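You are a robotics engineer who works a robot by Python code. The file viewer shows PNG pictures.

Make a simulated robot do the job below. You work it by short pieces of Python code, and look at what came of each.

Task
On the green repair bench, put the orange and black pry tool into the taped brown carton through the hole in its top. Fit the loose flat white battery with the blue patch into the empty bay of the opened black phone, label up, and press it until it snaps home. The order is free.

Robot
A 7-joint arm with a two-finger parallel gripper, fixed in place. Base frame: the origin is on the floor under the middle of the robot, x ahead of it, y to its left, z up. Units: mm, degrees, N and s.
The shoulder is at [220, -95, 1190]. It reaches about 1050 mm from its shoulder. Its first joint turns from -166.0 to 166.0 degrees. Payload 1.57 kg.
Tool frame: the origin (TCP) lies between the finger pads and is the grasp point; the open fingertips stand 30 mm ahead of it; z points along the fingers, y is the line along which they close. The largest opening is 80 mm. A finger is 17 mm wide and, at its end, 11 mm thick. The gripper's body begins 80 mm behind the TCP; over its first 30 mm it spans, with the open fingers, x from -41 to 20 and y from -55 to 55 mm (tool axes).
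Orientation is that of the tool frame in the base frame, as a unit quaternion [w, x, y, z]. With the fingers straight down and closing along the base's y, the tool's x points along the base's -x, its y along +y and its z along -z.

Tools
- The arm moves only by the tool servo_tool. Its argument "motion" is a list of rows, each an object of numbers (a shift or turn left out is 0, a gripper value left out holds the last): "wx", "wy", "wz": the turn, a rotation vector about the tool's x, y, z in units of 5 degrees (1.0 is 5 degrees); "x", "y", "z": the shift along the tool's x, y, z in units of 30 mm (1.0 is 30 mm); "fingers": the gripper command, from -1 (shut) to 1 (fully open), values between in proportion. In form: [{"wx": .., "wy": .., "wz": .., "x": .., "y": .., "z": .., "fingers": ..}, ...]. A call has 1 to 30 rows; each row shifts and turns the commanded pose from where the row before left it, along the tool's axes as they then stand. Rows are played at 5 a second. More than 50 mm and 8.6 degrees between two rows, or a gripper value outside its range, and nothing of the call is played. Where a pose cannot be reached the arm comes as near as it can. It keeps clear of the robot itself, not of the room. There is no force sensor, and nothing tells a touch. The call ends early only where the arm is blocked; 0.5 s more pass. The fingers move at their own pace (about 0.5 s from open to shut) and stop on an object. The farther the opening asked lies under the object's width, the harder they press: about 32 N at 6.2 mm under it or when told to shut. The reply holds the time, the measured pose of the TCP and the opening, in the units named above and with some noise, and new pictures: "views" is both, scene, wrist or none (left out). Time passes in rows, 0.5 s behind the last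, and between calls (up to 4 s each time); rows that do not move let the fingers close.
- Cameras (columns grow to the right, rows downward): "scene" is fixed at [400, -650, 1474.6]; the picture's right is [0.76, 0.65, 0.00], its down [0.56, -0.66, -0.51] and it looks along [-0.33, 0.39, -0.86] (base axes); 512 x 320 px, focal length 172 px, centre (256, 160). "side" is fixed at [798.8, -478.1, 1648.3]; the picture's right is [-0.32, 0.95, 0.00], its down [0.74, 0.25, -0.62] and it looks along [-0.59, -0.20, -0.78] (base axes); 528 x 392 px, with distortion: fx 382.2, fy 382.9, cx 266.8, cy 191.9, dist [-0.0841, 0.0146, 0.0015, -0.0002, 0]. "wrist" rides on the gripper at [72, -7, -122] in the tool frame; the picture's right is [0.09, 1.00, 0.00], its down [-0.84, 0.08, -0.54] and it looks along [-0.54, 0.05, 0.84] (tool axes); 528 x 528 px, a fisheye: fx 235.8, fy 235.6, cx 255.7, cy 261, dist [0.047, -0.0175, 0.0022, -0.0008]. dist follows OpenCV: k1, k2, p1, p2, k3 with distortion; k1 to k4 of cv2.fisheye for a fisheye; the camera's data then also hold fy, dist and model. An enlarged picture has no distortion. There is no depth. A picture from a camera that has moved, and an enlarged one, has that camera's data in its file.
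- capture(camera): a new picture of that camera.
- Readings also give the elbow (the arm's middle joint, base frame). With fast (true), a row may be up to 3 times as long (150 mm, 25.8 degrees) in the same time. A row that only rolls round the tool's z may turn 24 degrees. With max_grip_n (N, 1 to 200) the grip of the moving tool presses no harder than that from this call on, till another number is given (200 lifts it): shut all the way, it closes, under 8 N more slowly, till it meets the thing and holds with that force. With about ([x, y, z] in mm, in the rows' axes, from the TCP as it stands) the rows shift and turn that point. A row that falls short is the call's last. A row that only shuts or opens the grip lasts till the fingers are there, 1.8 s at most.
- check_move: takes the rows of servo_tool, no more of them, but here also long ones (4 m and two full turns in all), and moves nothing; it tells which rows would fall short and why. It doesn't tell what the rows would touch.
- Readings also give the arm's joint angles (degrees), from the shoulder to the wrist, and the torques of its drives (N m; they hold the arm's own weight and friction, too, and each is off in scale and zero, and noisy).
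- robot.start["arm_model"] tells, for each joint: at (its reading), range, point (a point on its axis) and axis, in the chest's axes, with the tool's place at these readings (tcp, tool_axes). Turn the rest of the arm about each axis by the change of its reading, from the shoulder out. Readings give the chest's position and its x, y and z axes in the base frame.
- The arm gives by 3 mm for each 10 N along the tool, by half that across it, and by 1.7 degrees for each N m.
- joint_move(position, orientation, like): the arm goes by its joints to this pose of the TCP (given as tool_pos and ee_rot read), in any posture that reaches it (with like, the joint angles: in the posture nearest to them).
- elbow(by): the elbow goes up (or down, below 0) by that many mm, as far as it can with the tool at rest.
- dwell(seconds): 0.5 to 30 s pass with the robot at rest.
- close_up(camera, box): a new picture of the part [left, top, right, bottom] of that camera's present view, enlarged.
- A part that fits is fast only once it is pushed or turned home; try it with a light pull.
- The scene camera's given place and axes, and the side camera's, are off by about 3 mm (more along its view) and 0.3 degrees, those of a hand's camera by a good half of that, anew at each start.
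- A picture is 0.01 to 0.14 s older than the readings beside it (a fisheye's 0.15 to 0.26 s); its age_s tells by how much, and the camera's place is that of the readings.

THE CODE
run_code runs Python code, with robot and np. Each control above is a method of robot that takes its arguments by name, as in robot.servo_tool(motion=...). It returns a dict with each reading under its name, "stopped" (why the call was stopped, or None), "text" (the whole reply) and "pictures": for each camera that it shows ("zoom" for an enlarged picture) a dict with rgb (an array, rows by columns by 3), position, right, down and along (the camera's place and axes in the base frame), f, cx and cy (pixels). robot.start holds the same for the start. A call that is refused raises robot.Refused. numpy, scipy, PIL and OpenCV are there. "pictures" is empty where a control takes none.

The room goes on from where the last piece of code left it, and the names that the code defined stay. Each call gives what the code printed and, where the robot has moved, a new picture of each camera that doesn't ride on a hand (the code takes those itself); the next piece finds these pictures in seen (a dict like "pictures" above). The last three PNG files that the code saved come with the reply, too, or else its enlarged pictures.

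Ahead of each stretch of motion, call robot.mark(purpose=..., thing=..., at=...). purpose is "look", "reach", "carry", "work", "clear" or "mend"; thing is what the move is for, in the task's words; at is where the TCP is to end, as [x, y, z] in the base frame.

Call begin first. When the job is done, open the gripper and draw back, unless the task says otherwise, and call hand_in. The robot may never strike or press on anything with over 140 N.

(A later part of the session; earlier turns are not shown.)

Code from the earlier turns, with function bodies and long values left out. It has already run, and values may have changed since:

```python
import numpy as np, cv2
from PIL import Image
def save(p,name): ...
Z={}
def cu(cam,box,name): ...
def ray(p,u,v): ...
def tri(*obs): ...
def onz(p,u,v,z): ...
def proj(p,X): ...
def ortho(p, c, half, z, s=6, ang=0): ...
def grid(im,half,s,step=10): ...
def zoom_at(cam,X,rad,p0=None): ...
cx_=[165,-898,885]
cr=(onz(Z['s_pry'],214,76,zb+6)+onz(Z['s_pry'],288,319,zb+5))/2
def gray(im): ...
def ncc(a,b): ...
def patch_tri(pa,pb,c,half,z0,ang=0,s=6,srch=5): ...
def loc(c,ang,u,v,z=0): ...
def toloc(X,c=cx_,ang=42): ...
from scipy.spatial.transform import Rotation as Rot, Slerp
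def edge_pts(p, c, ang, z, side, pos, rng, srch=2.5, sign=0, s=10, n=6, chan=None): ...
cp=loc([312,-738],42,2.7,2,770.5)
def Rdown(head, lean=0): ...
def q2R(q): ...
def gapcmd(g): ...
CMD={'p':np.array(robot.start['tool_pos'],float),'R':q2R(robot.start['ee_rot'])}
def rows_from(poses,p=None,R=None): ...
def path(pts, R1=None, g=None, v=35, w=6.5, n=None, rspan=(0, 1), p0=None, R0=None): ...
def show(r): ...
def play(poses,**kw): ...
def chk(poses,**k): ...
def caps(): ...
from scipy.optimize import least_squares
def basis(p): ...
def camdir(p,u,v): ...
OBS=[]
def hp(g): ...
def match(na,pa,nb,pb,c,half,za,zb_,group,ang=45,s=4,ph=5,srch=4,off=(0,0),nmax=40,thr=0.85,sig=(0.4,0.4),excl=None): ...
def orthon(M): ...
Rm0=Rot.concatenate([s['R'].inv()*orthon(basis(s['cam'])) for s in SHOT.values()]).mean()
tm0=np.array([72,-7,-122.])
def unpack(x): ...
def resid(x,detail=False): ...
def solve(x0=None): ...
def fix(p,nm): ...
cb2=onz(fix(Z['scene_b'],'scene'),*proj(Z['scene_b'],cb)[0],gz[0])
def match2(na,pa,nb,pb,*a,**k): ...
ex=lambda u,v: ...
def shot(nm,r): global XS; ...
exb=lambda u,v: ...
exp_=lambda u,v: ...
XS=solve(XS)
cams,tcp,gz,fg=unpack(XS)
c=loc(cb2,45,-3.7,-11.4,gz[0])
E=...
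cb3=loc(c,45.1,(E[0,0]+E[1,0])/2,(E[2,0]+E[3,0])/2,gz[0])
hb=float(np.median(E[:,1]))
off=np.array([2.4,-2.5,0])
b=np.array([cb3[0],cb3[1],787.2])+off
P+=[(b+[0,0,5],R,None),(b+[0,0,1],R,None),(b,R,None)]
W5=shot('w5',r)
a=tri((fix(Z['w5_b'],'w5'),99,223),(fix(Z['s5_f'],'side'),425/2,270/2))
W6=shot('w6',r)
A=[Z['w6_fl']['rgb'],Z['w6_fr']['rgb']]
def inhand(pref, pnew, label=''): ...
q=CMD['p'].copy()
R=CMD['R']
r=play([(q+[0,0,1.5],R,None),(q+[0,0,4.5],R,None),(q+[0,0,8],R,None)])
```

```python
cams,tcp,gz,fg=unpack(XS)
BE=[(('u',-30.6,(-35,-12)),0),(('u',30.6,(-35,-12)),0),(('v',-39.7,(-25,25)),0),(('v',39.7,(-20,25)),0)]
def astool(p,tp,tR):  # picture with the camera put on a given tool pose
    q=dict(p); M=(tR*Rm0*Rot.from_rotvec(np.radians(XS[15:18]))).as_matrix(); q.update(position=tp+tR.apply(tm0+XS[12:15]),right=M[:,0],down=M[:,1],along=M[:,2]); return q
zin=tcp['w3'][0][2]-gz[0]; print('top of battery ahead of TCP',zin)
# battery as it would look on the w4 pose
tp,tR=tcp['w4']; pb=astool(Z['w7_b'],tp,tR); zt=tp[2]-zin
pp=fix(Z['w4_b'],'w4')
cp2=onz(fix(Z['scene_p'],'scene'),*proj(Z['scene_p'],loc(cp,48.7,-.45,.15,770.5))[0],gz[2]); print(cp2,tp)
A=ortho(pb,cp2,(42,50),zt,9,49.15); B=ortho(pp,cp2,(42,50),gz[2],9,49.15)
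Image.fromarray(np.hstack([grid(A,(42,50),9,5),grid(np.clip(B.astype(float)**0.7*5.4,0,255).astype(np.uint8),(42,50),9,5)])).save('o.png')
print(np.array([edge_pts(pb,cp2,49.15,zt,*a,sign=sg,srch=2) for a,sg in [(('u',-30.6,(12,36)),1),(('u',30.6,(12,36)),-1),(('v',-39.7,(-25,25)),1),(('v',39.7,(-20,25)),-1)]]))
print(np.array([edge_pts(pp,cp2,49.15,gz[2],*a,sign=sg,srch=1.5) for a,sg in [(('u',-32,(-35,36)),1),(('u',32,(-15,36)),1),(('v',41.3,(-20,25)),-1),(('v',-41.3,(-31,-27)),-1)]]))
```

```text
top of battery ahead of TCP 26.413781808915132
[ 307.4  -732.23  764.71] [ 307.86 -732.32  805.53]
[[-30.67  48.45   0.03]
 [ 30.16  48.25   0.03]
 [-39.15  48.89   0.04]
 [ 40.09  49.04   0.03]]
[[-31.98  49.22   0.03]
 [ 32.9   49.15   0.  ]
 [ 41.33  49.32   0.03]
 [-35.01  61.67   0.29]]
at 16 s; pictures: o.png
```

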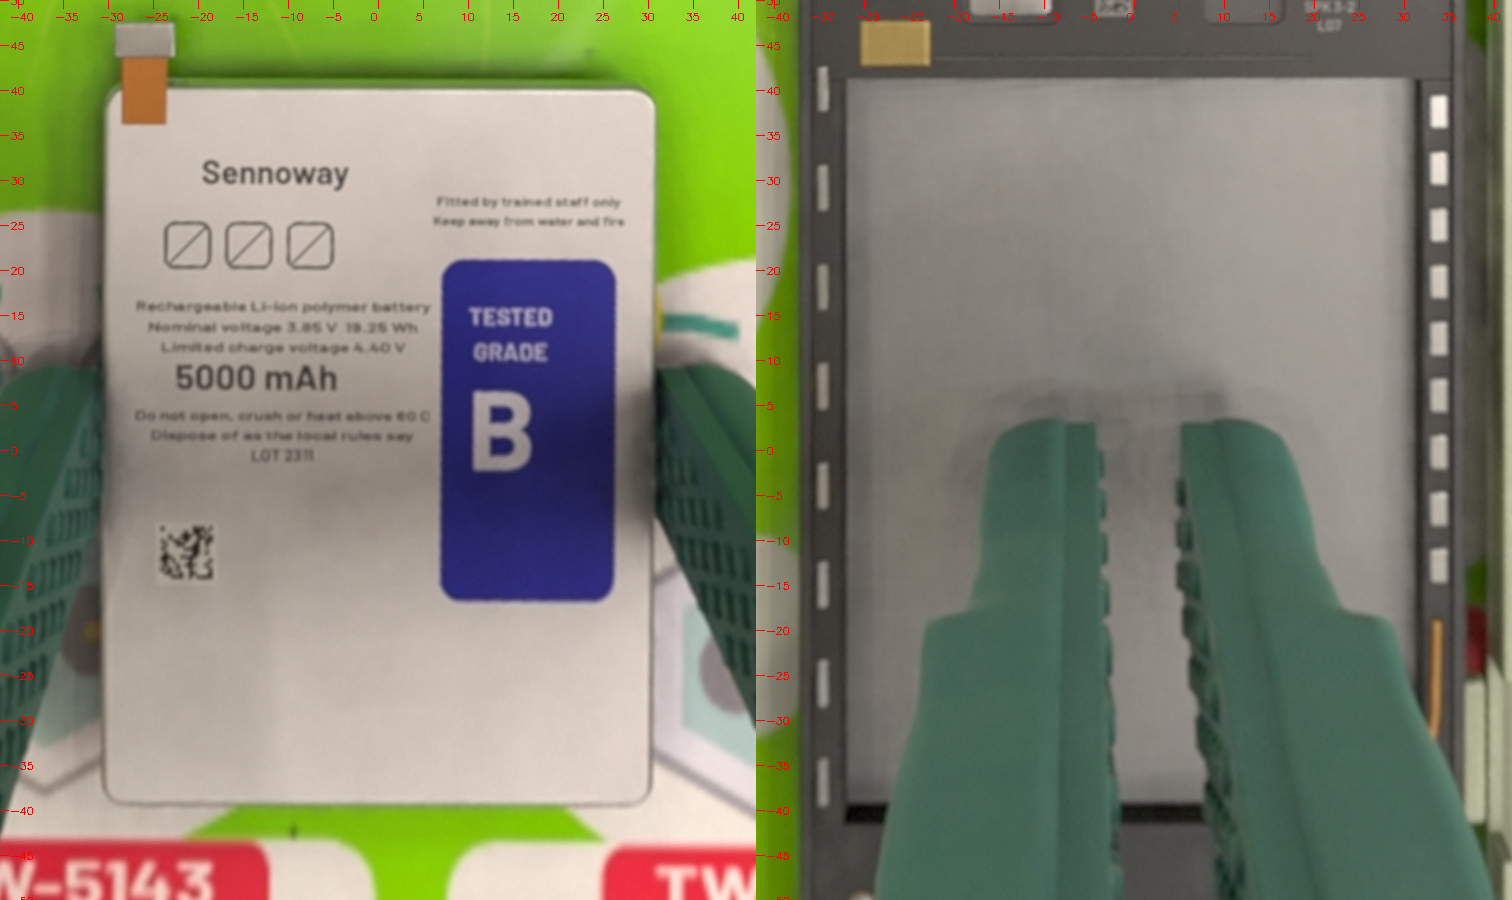

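```python
robot.mark(purpose='carry',thing='white battery with the blue patch',at=[308,-732.6,797])
a=CMD['p'].copy(); b=np.array([310.28,-735.72,802.0])
r=play(path([a+[0,0,22],b+[0,0,14],b],Rdown(139.45),v=15,rspan=(0.05,0.85)))
W8=shot('w8',r); print(W8['position'])
cu('wrist',[175,150,345,320],'w8_b'); inhand(Z['w6_b'],Z['w8_b'],'over bay')
Z['s8']=zoom_at('side',[cp2[0]+5,cp2[1],775],70); Image.fromarray(Z['s8']['rgb']).resize((1056,786),Image.BICUBIC).save('s8.png')
```

```text
t 19.7 pos [307.1, -734.7, 802.3] cmd [ 310.28 -735.72  802.  ] rot err(base) [-0.18  0.19 -0.2 ] gap 61.6 stopped None
  J [80.3, 64.6, -2.8, 84.6, -4.5, 35.5, -53.8] T [-0.77, -33.16, -1.49, -6.23, 0.05, -0.02, 0.07] elbow [287.9, -500.0, 1337.7]
[ 249.1 -690.4  921.4]
w8_b 2.78 times; it has an f, cx and cy of its own 656.1 249.2 349.8 (528, 528, 3)
over bay shift(tool) [-0.01  0.    0.02] turn [ 0.03 -0.08  0.03] n 134 res 0.05
at 20 s; pictures: scene, side, w8_b.png, s8.png
```

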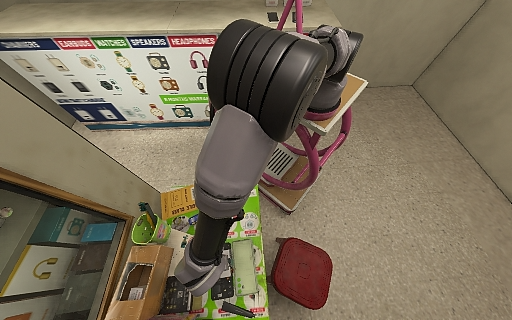

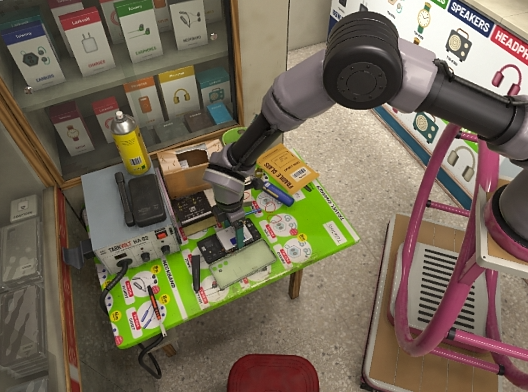

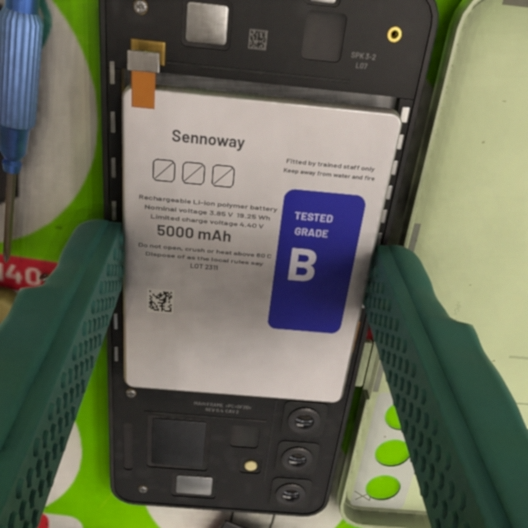

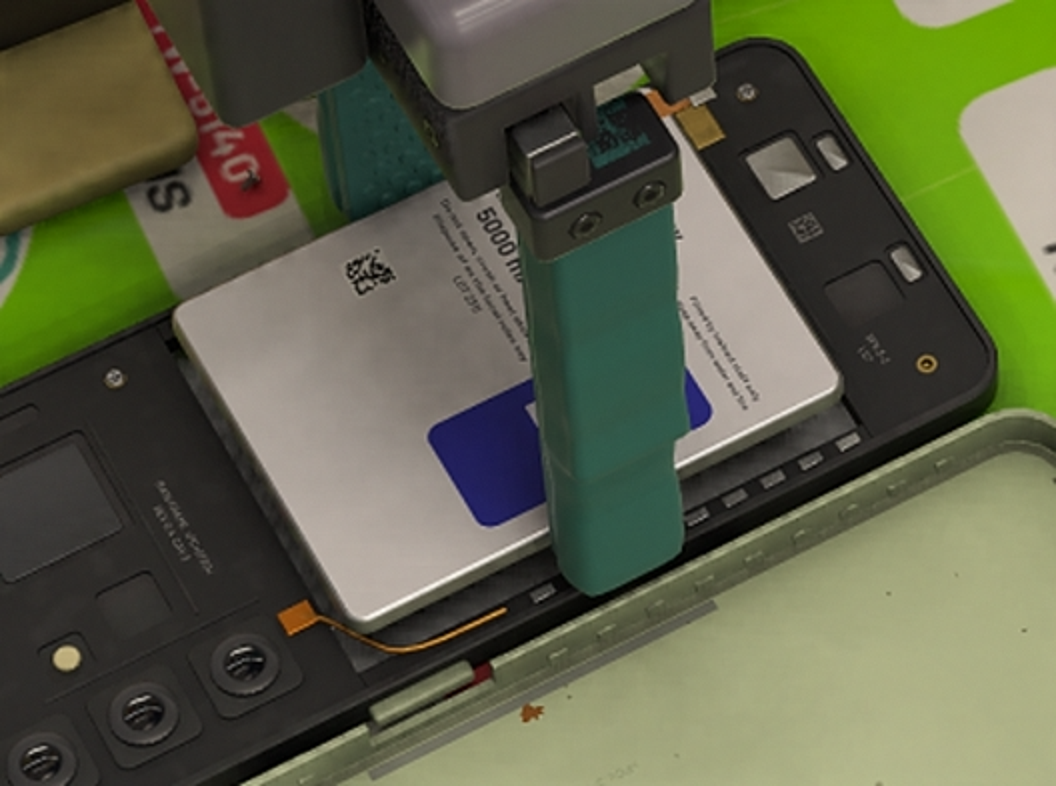

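```python
exp2=lambda u,v:abs(u)>31 or -47<v<45 or v>62 or v<-95 or (u>14 and v<-40) or (u<-19 and 0<v<51)
print(match2('w4',Z['w4_b'],'w8',Z['w8_b'],cp2,(45,115),gz[2],gz[2],'phone',49,ph=3,srch=3,excl=exp2,thr=.85),
      match2('side',Z['s8'],'w8',Z['w8_b'],cp2,(45,115),gz[2],gz[2],'phone',49,ph=3,srch=3,excl=exp2,thr=.8),
      match2('scene',Z['scene_c'],'w8',Z['w8_b'],cp2,(45,115),gz[2],gz[2],'phone',49,ph=3,srch=3,excl=exp2,thr=.8))
XS=solve(XS); cams,tcp,gz,fg=unpack(XS); tp,tR=tcp['w8']; print(tp,np.degrees((tR*CMD['R'].inv()).as_rotvec()))
cp2=onz(fix(Z['scene_p'],'scene'),*proj(Z['scene_p'],loc(cp,48.7,-.45,.15,770.5))[0],gz[2]); print(cp2)
pw=fix(Z['w8_b'],'w8'); ps=fix(Z['s8'],'side'); zt=tp[2]-zin
print('battery stereo',[patch_tri(ps,pw,loc(cp2,49.2,u,v),4,zt,49.2) for u,v in((-21,-12),(8,-16))],zt)
print(np.array([edge_pts(pw,cp2,49.2,zt,*a,sign=sg,srch=2) for a,sg in [(('u',-30.6,(12,36)),1),(('u',30.6,(12,36)),-1),(('v',-39.7,(-25,25)),1),(('v',39.7,(-20,25)),-1)]]))
print(np.array([edge_pts(ps,cp2,49.2,zt,*a,sign=sg,srch=2) for a,sg in [(('u',-30.6,(-35,-12)),1),(('u',30.6,(-35,-15)),-1),(('v',-39.7,(-25,25)),1),(('v',39.7,(-15,25)),-1)]]))
for nm,p in(('side',fix(Z['s4'],'side')),('w4',fix(Z['w4_b'],'w4'))):
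    print(nm,np.array([edge_pts(p,cp2,49.2,gz[2],*a,sign=sg,srch=1.5) for a,sg in[(('u',32,(-15,35)),-1),(('v',41.3,(-25,25)),1 if nm=='side' else -1)]]).ravel())
Image.fromarray(np.hstack([grid(ortho(q,loc(cp2,49.2,40,0),(15,50),766.5,9,49.2),(15,50),9,5) for q in(fix(Z['s4'],'side'),fix(Z['w4_b'],'w4'),fix(Z['scene_p'],'scene'))])).save('o.png')
```

```text
8 13 10
side [-1.97  3.63 -2.58  0.08 -0.03 -0.24] scene [-2.97  2.09 -6.22  0.21 -0.36 -0.38] mount [-0.08  0.28 -0.41 -0.14  0.27 -0.26] 
z [762.3  758.17 764.3  885.23] [0.75 0.75 0.76 1.89] fing [ 7.88  0.72 29.75] 
shots [[ 0.01 -1.79  1.27 -0.    0.   -0.  ]
 [ 1.3  -1.61 -1.02  0.04 -0.07 -0.2 ]
 [-0.73  0.16  1.55 -0.09 -0.28 -0.01]
 [-0.76 -0.43 -0.53  0.19  0.12  0.03]
 [ 0.47 -1.81  0.5   0.03  0.03 -0.03]
 [-0.57 -0.45  1.28  0.   -0.    0.  ]
 [-0.57 -0.46  1.26 -0.   -0.   -0.  ]
 [ 0.29  0.08  2.37 -0.01 -0.02 -0.  ]]
bat 99 [0.17 0.15]; bench 11 [0.14 0.14]; benchr 235 [0.41 0.29]; box 4 [0.01 0.07]; floor 12 [0.1  0.08]; phone 87 [0.24 0.12]; 
tips [ 0.33 -0.48 -0.85  2.33 -0.1   0.3   0.17 -2.02 -1.48  2.42 -0.44  1.72
  0.67  0.24 -0.1   0.25  0.33 -0.48 -0.85  2.33 -0.1   0.3   0.17 -2.02
  1.23 -0.75  2.7  -1.83]
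[ 308.1  -732.53  801.75] [-0.22  0.14 -0.26]
[ 307.25 -732.57  764.3 ]
battery stereo [(array([ 302.62, -756.13,  775.22]), [0.2, 0.2], 0.94), (array([ 324.45, -736.79,  774.98]), [0.3, 0.3], 0.99)] 775.3408500278822
[[-30.6   48.83   0.02]
 [ 30.48  47.44   0.51]
 [-39.93  49.36   0.03]
 [ 39.86  49.37   0.03]]
[[-30.3   49.2    0.  ]
 [ 31.3   49.2    0.  ]
 [-40.32  49.3    0.03]
 [ 39.3   49.2    0.  ]]
side [31.81 49.14  0.03 41.43 49.08  0.04]
w4 [31.1 49.2  0.  41.4 49.2  0. ]
at 20 s; pictures: o.png
```

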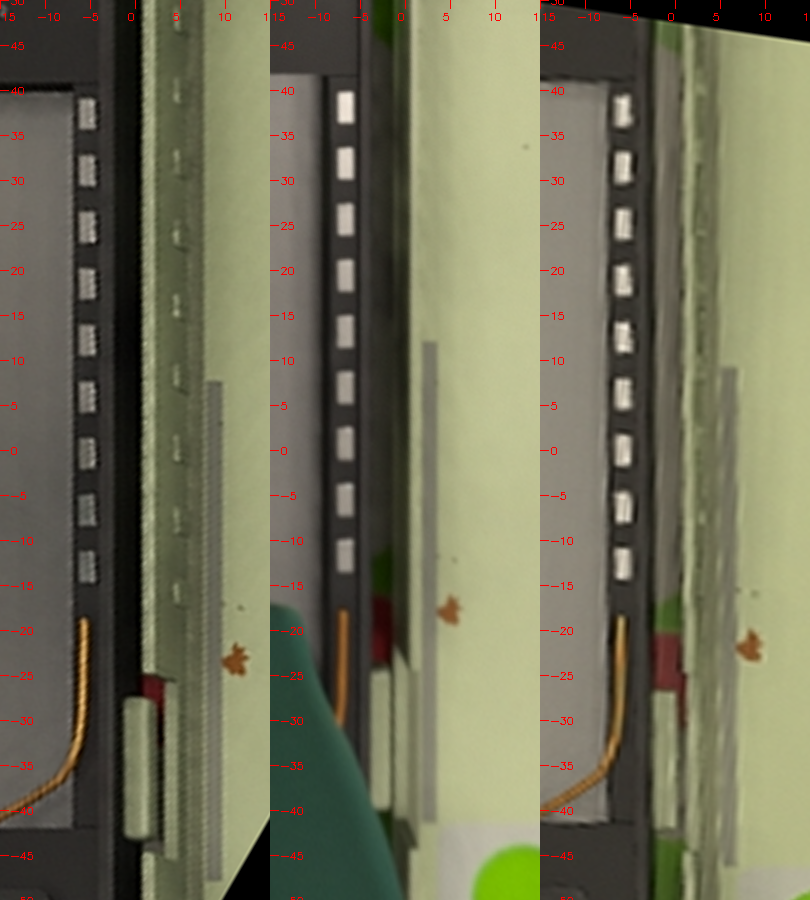

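```python
robot.mark(purpose='carry',thing='white battery with the blue patch',at=[308,-732.5,797])
q=CMD['p'].copy(); R=CMD['R']
r=play([(q+[0,0,-2.8],R,None),(q+[0,0,-4.8],R,None)])
W9=shot('w9',r); cu('wrist',[175,150,345,320],'w9_b'); inhand(Z['w6_b'],Z['w9_b'],'low')
Z['s9']=zoom_at('side',[cp2[0]+5,cp2[1],775],70); Image.fromarray(Z['s9']['rgb']).resize((1056,786),Image.BICUBIC).save('s9.png')
print(match2('w4',Z['w4_b'],'w9',Z['w9_b'],cp2,(45,115),gz[2],gz[2],'phone',49,ph=3,srch=3,excl=exp2,thr=.85),
      match2('side',Z['s9'],'w9',Z['w9_b'],cp2,(45,115),gz[2],gz[2],'phone',49,ph=3,srch=3,excl=exp2,thr=.8),
      match2('w8',Z['w8_b'],'w9',Z['w9_b'],cp2,(45,115),gz[2],gz[2],'phone',49,ph=3,srch=3,excl=exp2,thr=.8))
import io,contextlib
with contextlib.redirect_stdout(io.StringIO()): XS=solve(XS)
cams,tcp,gz,fg=unpack(XS); tp,tR=tcp['w9']; print(tp,gz)
cp2=onz(fix(Z['scene_p'],'scene'),*proj(Z['scene_p'],loc(cp,48.7,-.45,.15,770.5))[0],gz[2])
pw=fix(Z['w9_b'],'w9'); ps=fix(Z['s9'],'side'); zt=tp[2]-zin
print('battery stereo',[patch_tri(ps,pw,loc(cp2,49.2,u,v),4,zt,49.2) for u,v in((-21,-12),(8,-16))],zt)
print(np.array([edge_pts(pw,cp2,49.2,zt,*a,sign=sg,srch=2) for a,sg in [(('u',-30.6,(12,36)),1),(('u',30.6,(12,36)),-1),(('v',-39.7,(-25,25)),1),(('v',39.7,(-20,25)),-1)]]))
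```

```text
t 20.5 pos [307.5, -734.0, 797.1] cmd [ 310.28 -735.72  797.2 ] rot err(base) [-0.32  0.12 -0.2 ] gap 61.6 stopped None
  J [80.4, 65.1, -2.7, 84.4, -4.4, 35.2, -53.8] T [-1.99, -32.35, -1.63, -4.92, 0.23, -0.02, 0.23] elbow [285.7, -500.6, 1333.9]
w9_b 2.78 times; it has an f, cx and cy of its own 656.1 249.2 349.8 (528, 528, 3)
low shift(tool) [-0.07 -0.01  0.09] turn [-0.17 -0.07 -0.06] n 140 res 0.15
8 14 16
[ 308.45 -732.49  796.92] [762.24 758.1  764.25 885.17]
battery stereo [(array([ 302.93, -755.9 ,  771.04]), [0.3, 0.3], 0.93), (array([ 324.77, -736.59,  770.88]), [0.3, 0.3], 0.99)] 770.5063446726213
[[-30.1   48.83   0.02]
 [ 31.17  49.12   0.06]
 [-40.27  49.55   0.03]
 [ 39.56  49.37   0.03]]
at 21 s; pictures: scene, side, w9_b.png, s9.png
```

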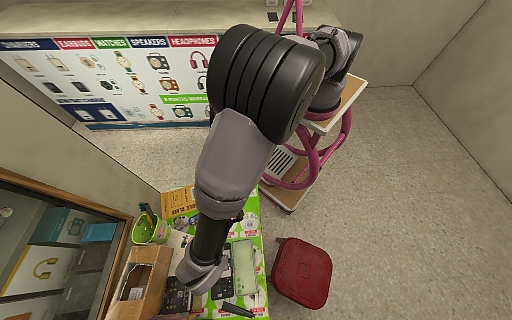

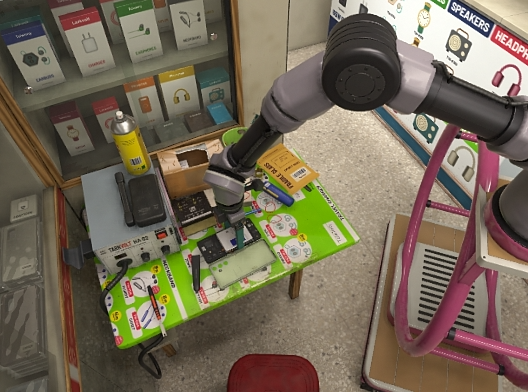

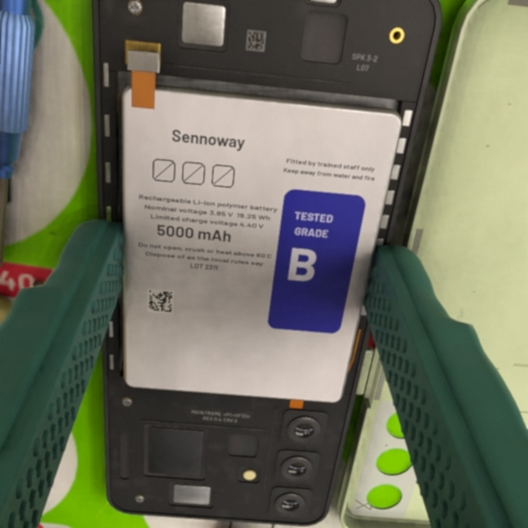

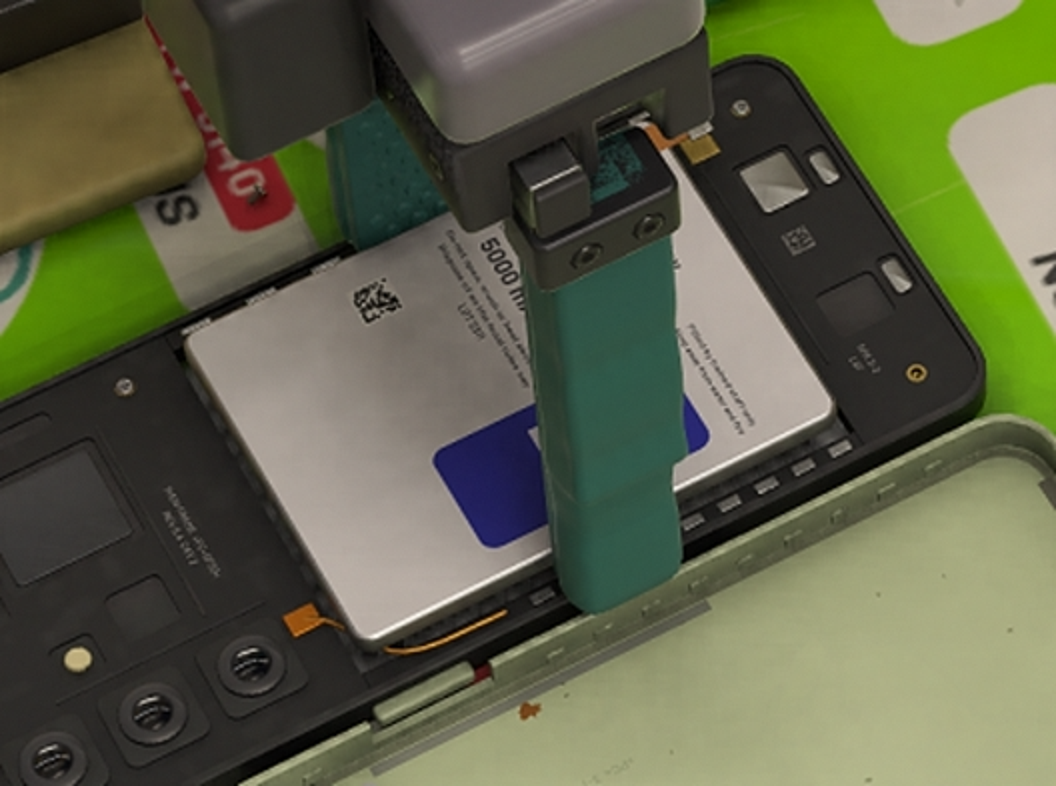

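```python
robot.mark(purpose='clear',thing='white battery with the blue patch',at=[308,-732.5,808])
q=CMD['p'].copy(); R=CMD['R']; g=gapcmd(66)
q1=q+[-0.25,-0.2,0.3]
r=play([(q1,R,g),(q1,R,g),(q1,R,g),(q1,R,g),(q1+[0,0,4],R,g),(q1+[0,0,10],R,g)])
W10=shot('w10',r); cu('wrist',[175,150,345,320],'w10_b')
Z['s10']=zoom_at('side',[cp2[0]+5,cp2[1],775],70); Image.fromarray(Z['s10']['rgb']).resize((1056,786),Image.BICUBIC).save('s10.png')
def refit(wn,sn):
    global XS,cams,tcp,gz,fg,cp2
    print('matches',match2('w4',Z['w4_b'],wn,Z[wn+'_b'],cp2,(45,115),gz[2],gz[2],'phone',49,ph=3,srch=3,excl=exp2,thr=.85),
      match2('side',Z[sn],wn,Z[wn+'_b'],cp2,(45,115),gz[2],gz[2],'phone',49,ph=3,srch=3,excl=exp2,thr=.8),
      match2('w8',Z['w8_b'],wn,Z[wn+'_b'],cp2,(45,115),gz[2],gz[2],'phone',49,ph=3,srch=3,excl=exp2,thr=.8))
    with contextlib.redirect_stdout(io.StringIO()): XS=solve(XS)
    cams,tcp,gz,fg=unpack(XS); print('tcp',tcp[wn][0],'z',gz)
    cp2=onz(fix(Z['scene_p'],'scene'),*proj(Z['scene_p'],loc(cp,48.7,-.45,.15,770.5))[0],gz[2])
refit('w10','s10')
pw=fix(Z['w10_b'],'w10'); ps=fix(Z['s10'],'side')
for u,v in((-21,-12),(8,-16),(-16,23),(24,19),(15,27)):
    X,res,c_=patch_tri(ps,pw,loc(cp2,49.2,u,v),4,765,49.2); print((u,v),toloc(X,cp2,49.2)-[0,0,gz[2]],res,c_)
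Image.fromarray(np.hstack([grid(ortho(p,cp2,(42,50),765,9,49.2),(42,50),9,5) for p in(pw,ps)])).save('o.png')
```

```text
t 22.5 pos [307.4, -734.4, 807.9] cmd [ 310.03 -735.92  807.5 ] rot err(base) [-0.18  0.19 -0.2 ] gap 65.7 stopped None
  J [80.4, 64.1, -2.8, 84.9, -4.6, 35.8, -54.0] T [-1.2, -32.31, -1.9, -5.71, -0.02, 0.13, 0.08] elbow [289.9, -499.4, 1344.8]
w10_b 2.78 times; it has an f, cx and cy of its own 656.1 249.2 349.8 (528, 528, 3)
matches 4 3 3
tcp [ 307.52 -732.97  806.17] z [762.34 758.19 764.37 885.32]
(-21, -12) [-21.16 -12.42   1.32] [0.6, 0.6] 0.94
(8, -16) [  8.14 -16.39   1.46] [0.4, 0.4] 0.99
(-16, 23) [-13.56  22.38   4.1 ] [0.4, 0.4] 0.23
(24, 19) [24.11 18.75  1.07] [0.2, 0.2] 0.98
(15, 27) [15.   26.81  0.85] [0.2, 0.2] 0.91
at 23 s; pictures: scene, side, w10_b.png, s10.png, o.png
```

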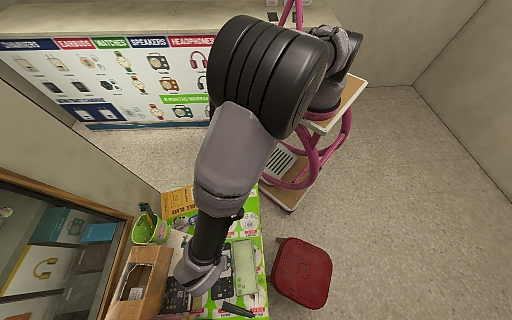

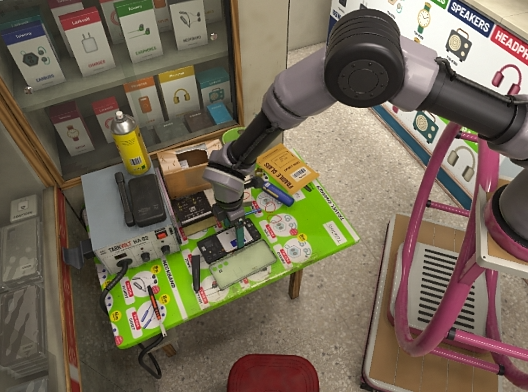

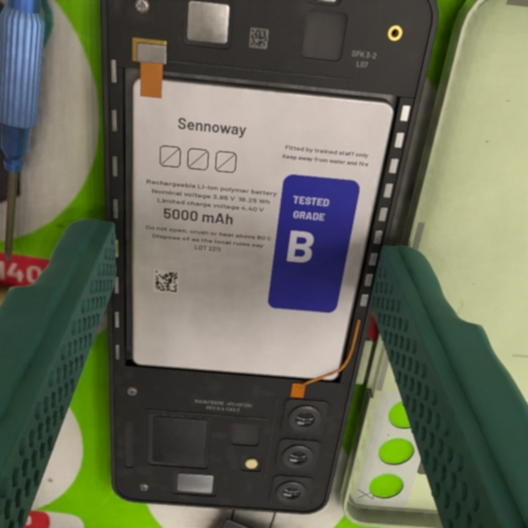

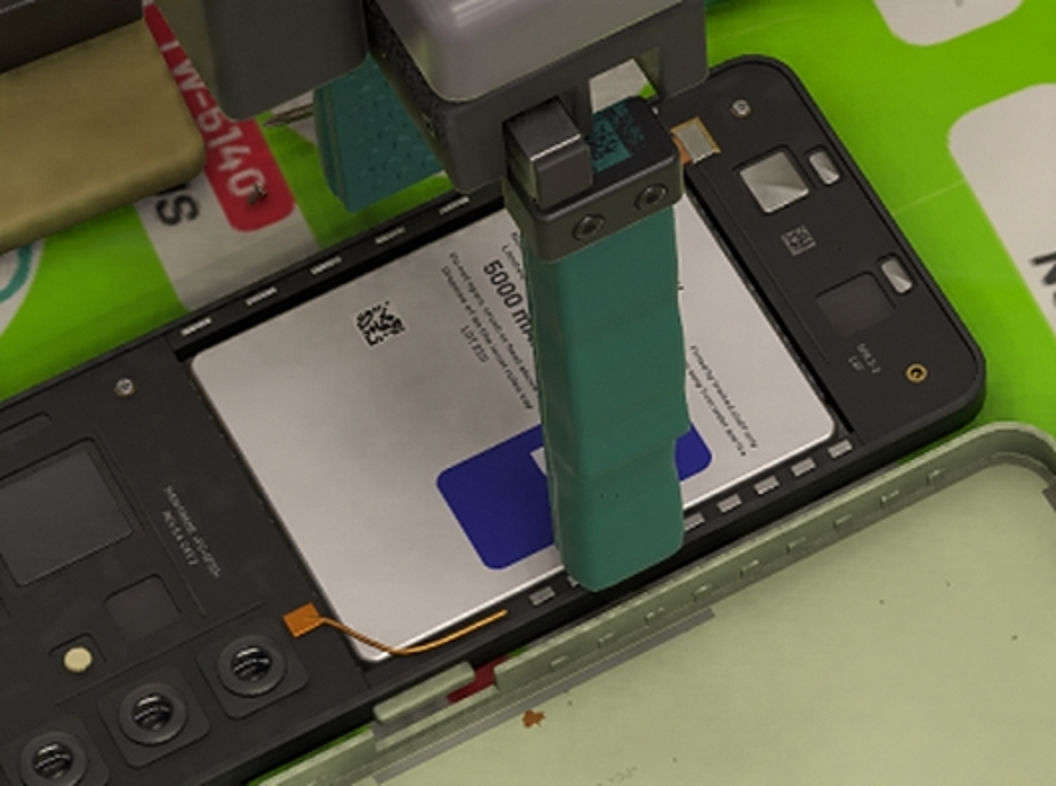

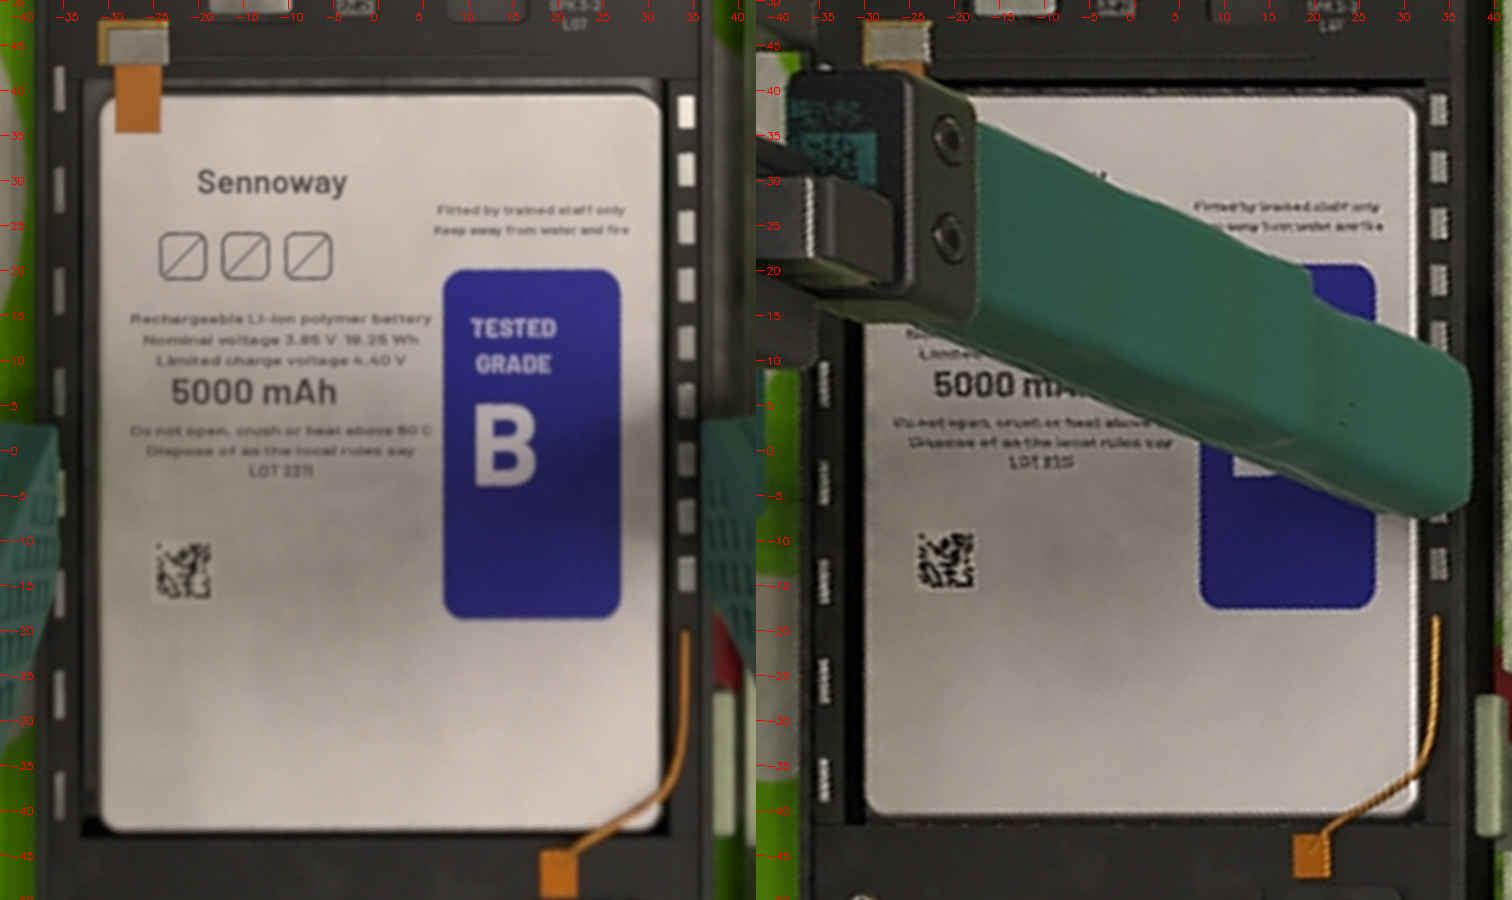

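```python
def heights(wn,sn,pts=((-21,-12),(8,-16),(24,19),(15,27))):
    pw=fix(Z[wn+'_b'],wn); ps=fix(Z[sn],'side')
    for u,v in pts:
        X,res,c_=patch_tri(ps,pw,loc(cp2,49.2,u,v),4,764.5,49.2); print((u,v),toloc(X,cp2,49.2)-[0,0,gz[2]],res,c_)
    for u,v,h in((-2,-52,(8,2)),(-28,-50.5,2),(0,50.5,2),(20,-44.5,2)):
        X,res,c_=patch_tri(ps,pw,loc(cp2,49.2,u,v),h,764.5,49.2,srch=3); print(' phone',(u,v),toloc(X,cp2,49.2)-[0,0,gz[2]],res,c_)
OBS=[o for o in OBS if 'w10' not in [c for c,_,_ in o['o']]]
refit('w10','s10'); refit('w10','s10'); heights('w10','s10')
robot.mark(purpose='work',thing='white battery with the blue patch',at=[307.5,-732.5,795.5])
q=CMD['p'].copy(); R=CMD['R']
P=[(q,R,-1),(q+[0,0,-2],R,-1),(q+[0,0,-4],R,-1),(q+[0,0,-7],R,-1)]+[(np.array([q[0],q[1],z]),R,-1) for z in(797.5,795,792.5,790.5,789.5)]
r=play(P,max_grip_n=200)
W11=shot('w11',r); cu('wrist',[175,150,345,320],'w11_b')
Z['s11']=zoom_at('side',[cp2[0]+5,cp2[1],775],70); Image.fromarray(Z['s11']['rgb']).resize((1056,786),Image.BICUBIC).save('s11.png')
def sideshift(a,b):
    for n,u,v,h in(('qr',-21,-12,4),('patch',8,-16,4),('patch2',25,19,3),('txt',17,26,(8,3)),('corner',27,-36,3),('phone txt',-2,-52,(8,2)),('phone qr',-3,51,2.5)):
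        c=loc(cp2,49.2,u,v); A=gray(ortho(fix(Z[a],'side'),c,h,764.5,10,49.2)); hh=(h+3,h+3) if np.isscalar(h) else (h[0]+3,h[1]+3)
        B=gray(ortho(fix(Z[b],'side'),c,hh,764.5,10,49.2)); Rr=cv2.matchTemplate(B,A,cv2.TM_CCOEFF_NORMED); j,i=np.unravel_index(Rr.argmax(),Rr.shape); print(n,round(i/10-3,1),round(3-j/10,1),round(float(Rr.max()),2),end='; ')
    print()
sideshift('s10','s11')
```

```text
matches 9 12 11
tcp [ 307.97 -732.99  803.46] z [762.72 758.57 764.82 885.67]
matches 9 15 16
tcp [ 308.   -733.01  803.35] z [762.74 758.59 764.86 885.69]
(-21, -12) [-20.54 -12.15   0.38] [0.0, 0.0] 0.94
(8, -16) [  8.48 -16.11   0.36] [0.1, 0.1] 0.99
(24, 19) [24.37 18.77  0.38] [0.1, 0.1] 0.99
(15, 27) [15.43 26.8   0.4 ] [0.0, 0.0] 0.91
 phone (-2, -52) [ -1.72 -52.06   0.07] [0.0, 0.0] 0.89
 phone (-28, -50.5) [-27.54 -50.56   0.2 ] [0.1, 0.1] 0.96
 phone (0, 50.5) [ 0.32 50.34  0.18] [0.0, 0.0] 0.95
 phone (20, -44.5) [ 20.59 -44.87   1.06] [0.2, 0.2] 0.9
t 25.3 pos [307.5, -734.7, 796.2] cmd [ 310.03 -735.92  789.5 ] rot err(base) [-0.03  0.25 -0.2 ] gap 0.0 stopped None
  J [80.4, 65.6, -2.7, 83.7, -4.6, 35.8, -53.9] T [-2.45, -24.53, -0.72, -4.51, 0.28, -0.85, 0.17] elbow [284.7, -500.5, 1333.1]
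w11_b 2.78 times; it has an f, cx and cy of its own 656.1 249.2 349.8 (528, 528, 3)
qr -0.6 0.3 0.94; patch -0.7 0.3 0.99; patch2 -0.7 0.3 1.0; txt -0.7 0.3 0.8; corner -0.9 -0.6 0.96; phone txt 0.0 0.0 0.98; phone qr 0.0 -0.1 0.98;
at 25 s; pictures: scene, side, w11_b.png, s11.png
```

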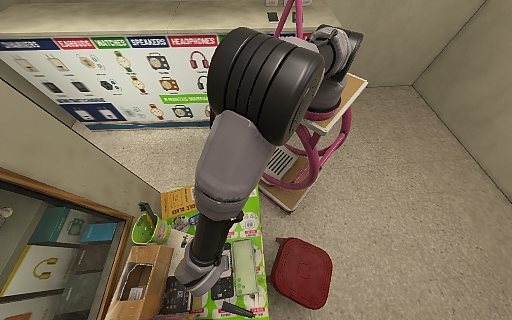

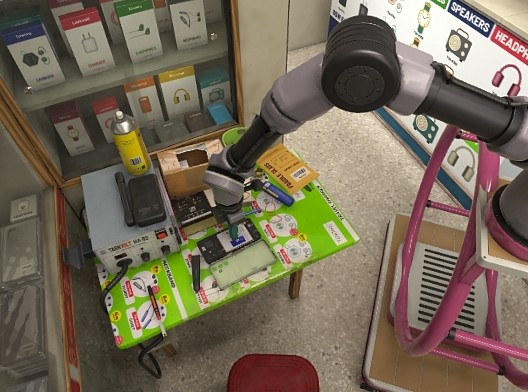

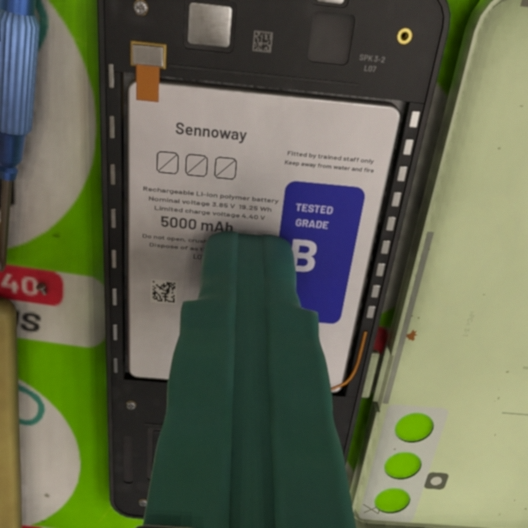

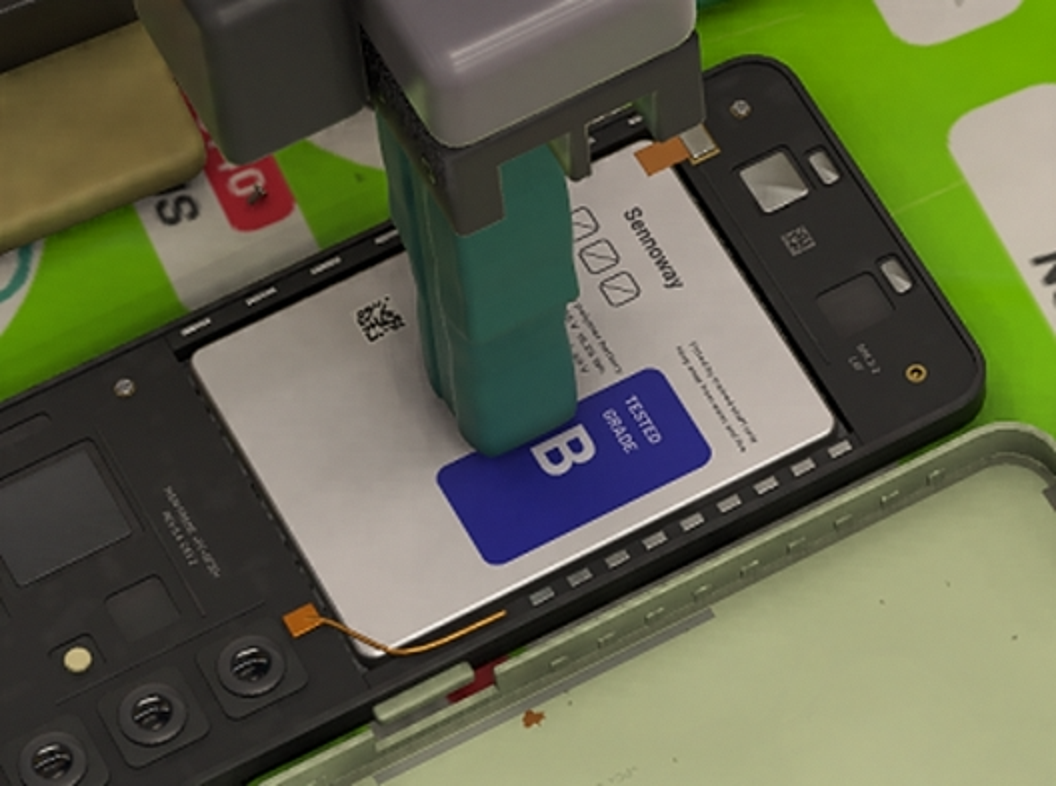

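```python
OBS=[o for o in OBS if 'w10' not in [c for c,_,_ in o['o']]]
refit('w11','s11'); refit('w11','s11'); heights('w11','s11',((-21,-12),(24,19),(15,27),(-11,29),(-16,22),(24,-15)))
pw=fix(Z['w11_b'],'w11'); ps=fix(Z['s11'],'side')
Z['w11_t']=robot.close_up(camera='wrist',box=[205,150,315,240])['pictures']['zoom']
Image.fromarray(np.hstack([grid(np.clip(ortho(p,cp2,(42,50),gz[2],9,49.2).astype(float)**0.7*5.4,0,255).astype(np.uint8),(42,50),9,5) for p in(pw,ps)])).save('o.png')
Image.fromarray(np.clip(Z['w11_t']['rgb'].astype(float)**0.7*5.4,0,255).astype(np.uint8)).resize((1056,1056),Image.BICUBIC).save('t.png')
```

```text
matches 6 6 7
tcp [ 307.76 -733.74  795.52] z [762.29 758.15 764.33 885.23]
matches 6 6 7
tcp [ 307.75 -733.76  795.5 ] z [762.29 758.15 764.35 885.24]
(-21, -12) [-20.8  -12.04   0.43] [0.0, 0.0] 0.94
(24, 19) [24.12 18.91  0.41] [0.0, 0.0] 1.0
(15, 27) [15.17 26.94  0.44] [0.0, 0.0] 0.95
(-11, 29) [-10.78  28.92   0.49] [0.0, 0.0] 0.96
(-16, 22) [-15.8   21.94   0.45] [0.0, 0.0] 0.67
(24, -15) [ 24.15 -14.99   0.32] [0.1, 0.1] 0.98
 phone (-2, -52) [ -0.42 -52.16   2.16] [0.4, 0.4] 0.15
 phone (-28, -50.5) [-27.88 -50.46   0.13] [0.1, 0.1] 0.95
 phone (0, 50.5) [-0.01 50.51  0.13] [0.0, 0.0] 0.95
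 phone (20, -44.5) [ 21.78 -43.94   1.15] [1.3, 1.3] 0.28
at 25 s; pictures: o.png, t.png
```

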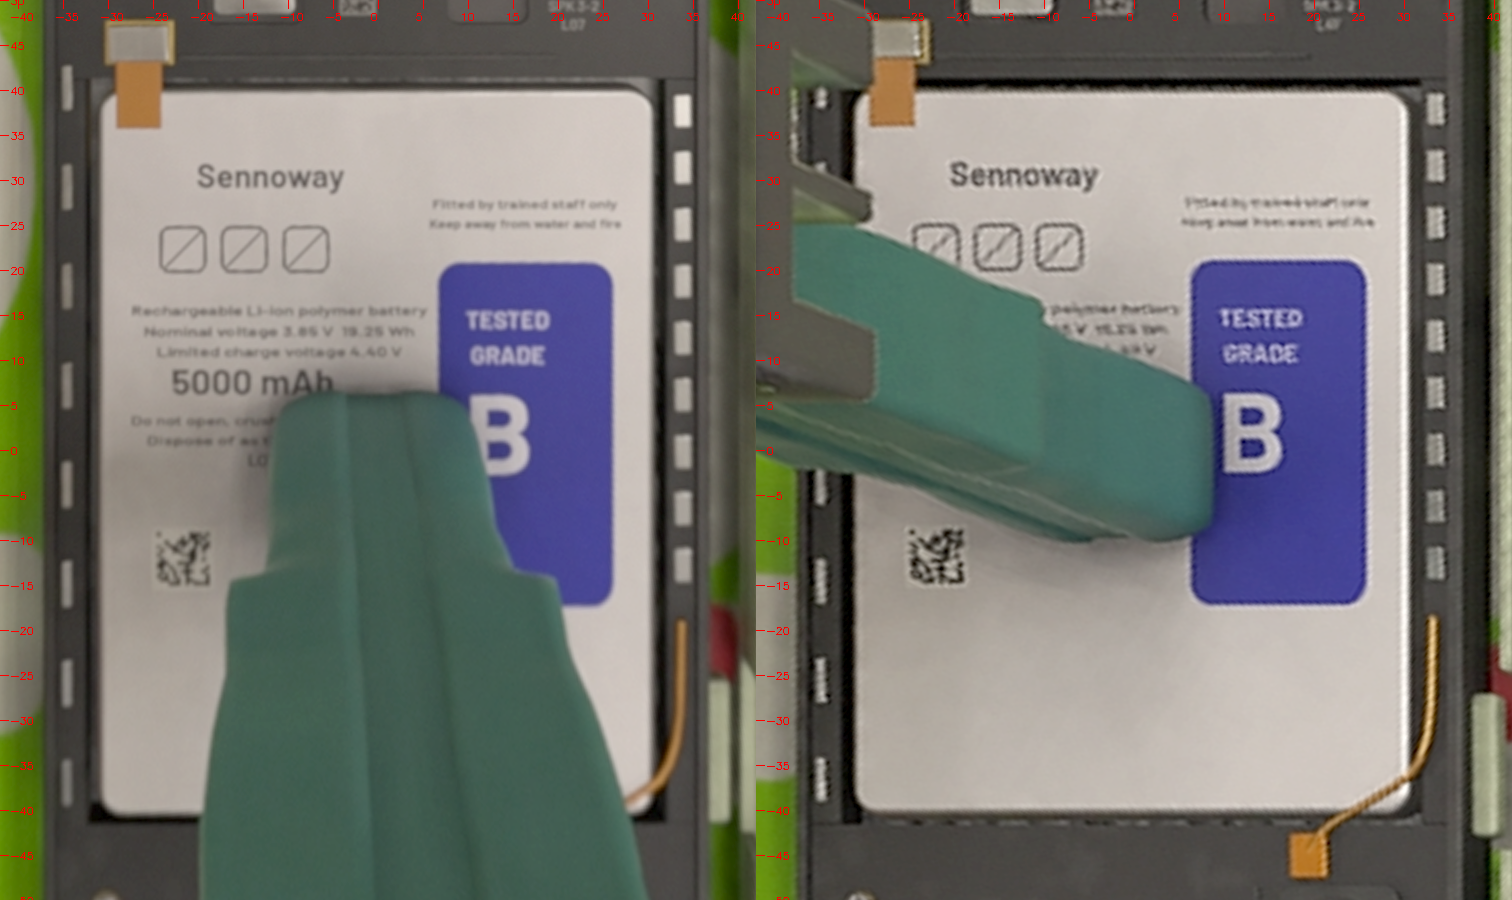

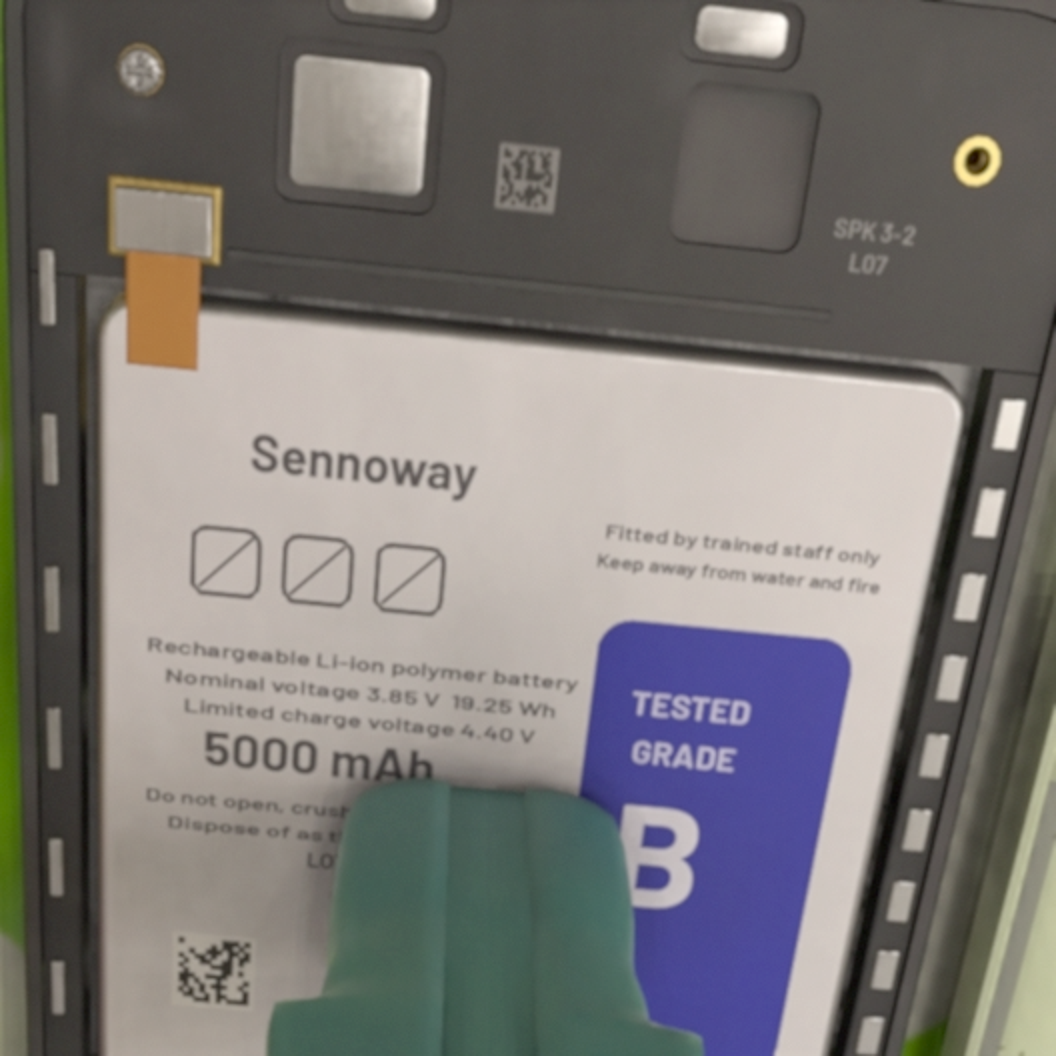

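```python
S=lambda k:fix(Z[k],'side'); C=lambda k:fix(Z[k],'scene')
zb=gz[1]; pr=S('side_r')
def fromo(k,c,ang,u,v,z): return proj(Z[k],loc(c,ang,u,v,z))[0]
butt=onz(pr,*fromo('side_r',cr,0,-48.3,-48.5,770.5),zb+5.5); col=onz(pr,*fromo('side_r',cr,0,18.5,17.8,770.5),zb+5.5); tip=onz(pr,*fromo('side_r',cr,0,50.2,49.3,770.5),zb+5.5)
print(butt,col,tip,np.linalg.norm(tip-butt),np.degrees(np.arctan2(*(tip-butt)[1::-1])))
hp_=np.degrees(np.arctan2(*(tip-butt)[1::-1])); cr2=(butt+tip)/2
Image.fromarray(grid(ortho(pr,cr2,(80,25),zb+5.5,9,hp_),(80,25),9)).save('or.png')
def T2(a,b): return tri((S('side_x'),*fromo('side_x',cx_,42,*a,885)),(C('scene_x'),*fromo('scene_x',cx_,42,*b,885)))
for n,a,b in[('hole -v back',(-30.5,-54),(-30,-54)),('hole -v front',(32.5,-52),(32.5,-52)),('hole +v front',(36.5,25),(37.5,25.5)),('hole +v back',(-10,27),(-9.5,27.5)),('box +v back',(-40,77),(-39,79)),('box +v front',(44,78),(46,79)),('solder',(3.3,-32),(-6.7,-26.7))]:
    X,res=T2(a,b); print(n,X,res,toloc(X))
for n,a,b in [('knob',(315,81),(11,129)),('frame corner',(373,252),(237,136)),('cup item',(399,238),(253,116))]:
    X,res=tri((S('s_env'),*a),(C('c_env'),*b)); print(n,X,res,toloc(X))
# station: front bottom corners on the bench, then top corners above them
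st=S('s_st')
for n,uv in(('front bottom R',(390,293)),('front bottom L',(205,348))): X=onz(st,*uv,zb+4); print(n,X,toloc(X,butt,hp_))
for z in(860,880,900): print(z,'top R',toloc(onz(st,372,221,z),butt,hp_),'top L',toloc(onz(st,177,294,z),butt,hp_))
for z in(770,800,830): print(z,'hose',toloc(onz(st,250,335,z),butt,hp_),toloc(onz(st,215,385,z),butt,hp_))
Z['w11_x']=robot.close_up(camera='wrist',box=[0,100,160,420])['pictures']['zoom']; save(Z['w11_x'],'wx.png')
Image.fromarray(np.hstack([grid(ortho(p,cx_,(70,110),gz[3],4,42),(70,110),4) for p in(S('side_x'),C('scene_x'))])).save('ox.png')
```

```text
[ 509.72 -882.96  763.65] [ 576.57 -816.07  763.65] [ 608.29 -784.29  763.65] 139.46991611733296 45.027415820287274
hole -v back [ 178.55 -954.45  884.92] [0.2, 0.2] [-27.7  -51.02 884.92]
hole -v front [ 222.29 -911.89  883.01] [0.1, 0.1] [ 33.28 -48.66 883.01]
hole +v front [ 174.3  -851.59  884.23] [0.2, 0.2] [ 37.97  28.26 884.23]
hole +v back [ 138.45 -881.58  884.07] [0.1, 0.1] [ -8.74  29.96 884.07]
box +v back [  82.16 -864.45  883.74] [0.6, 0.6] [-39.11  80.36 883.74]
box +v front [ 145.24 -806.66  885.59] [0.4, 0.4] [ 46.44  81.1  885.59]
solder [ 167.04 -931.42  857.81] [0.1, 0.1] [-20.85 -26.2  857.81]
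knob [  16.21 -878.57 1163.62] [0.3, 0.3] [ -97.57  114.   1163.62]
frame corner [   0.75 -818.15  880.23] [0.6, 0.6] [-68.63 169.24 880.23]
cup item [  43.15 -759.38  959.16] [1.0, 1.0] [  2.21 184.55 959.16]
front bottom R [ 392.6  -853.99  762.15] [-62.28 103.33 762.15]
front bottom L [  515.75 -1008.     762.15] [-84.19 -92.64 762.15]
860 top R [-90.75 111.07 860.  ] top L [-90.93 -86.06 860.  ]
880 top R [-75.91 110.42 880.  ] top L [-76.09 -81.69 880.  ]
900 top R [-61.07 109.77 900.  ] top L [-61.25 -77.32 900.  ]
770 hose [-73.52 -45.41 770.  ] [-32.83 -90.06 770.  ]
800 hose [-54.14 -40.92 800.  ] [-14.84 -84.04 800.  ]
830 hose [-34.76 -36.43 830.  ] [  3.14 -78.02 830.  ]
at 25 s; pictures: or.png, wx.png, ox.png
```

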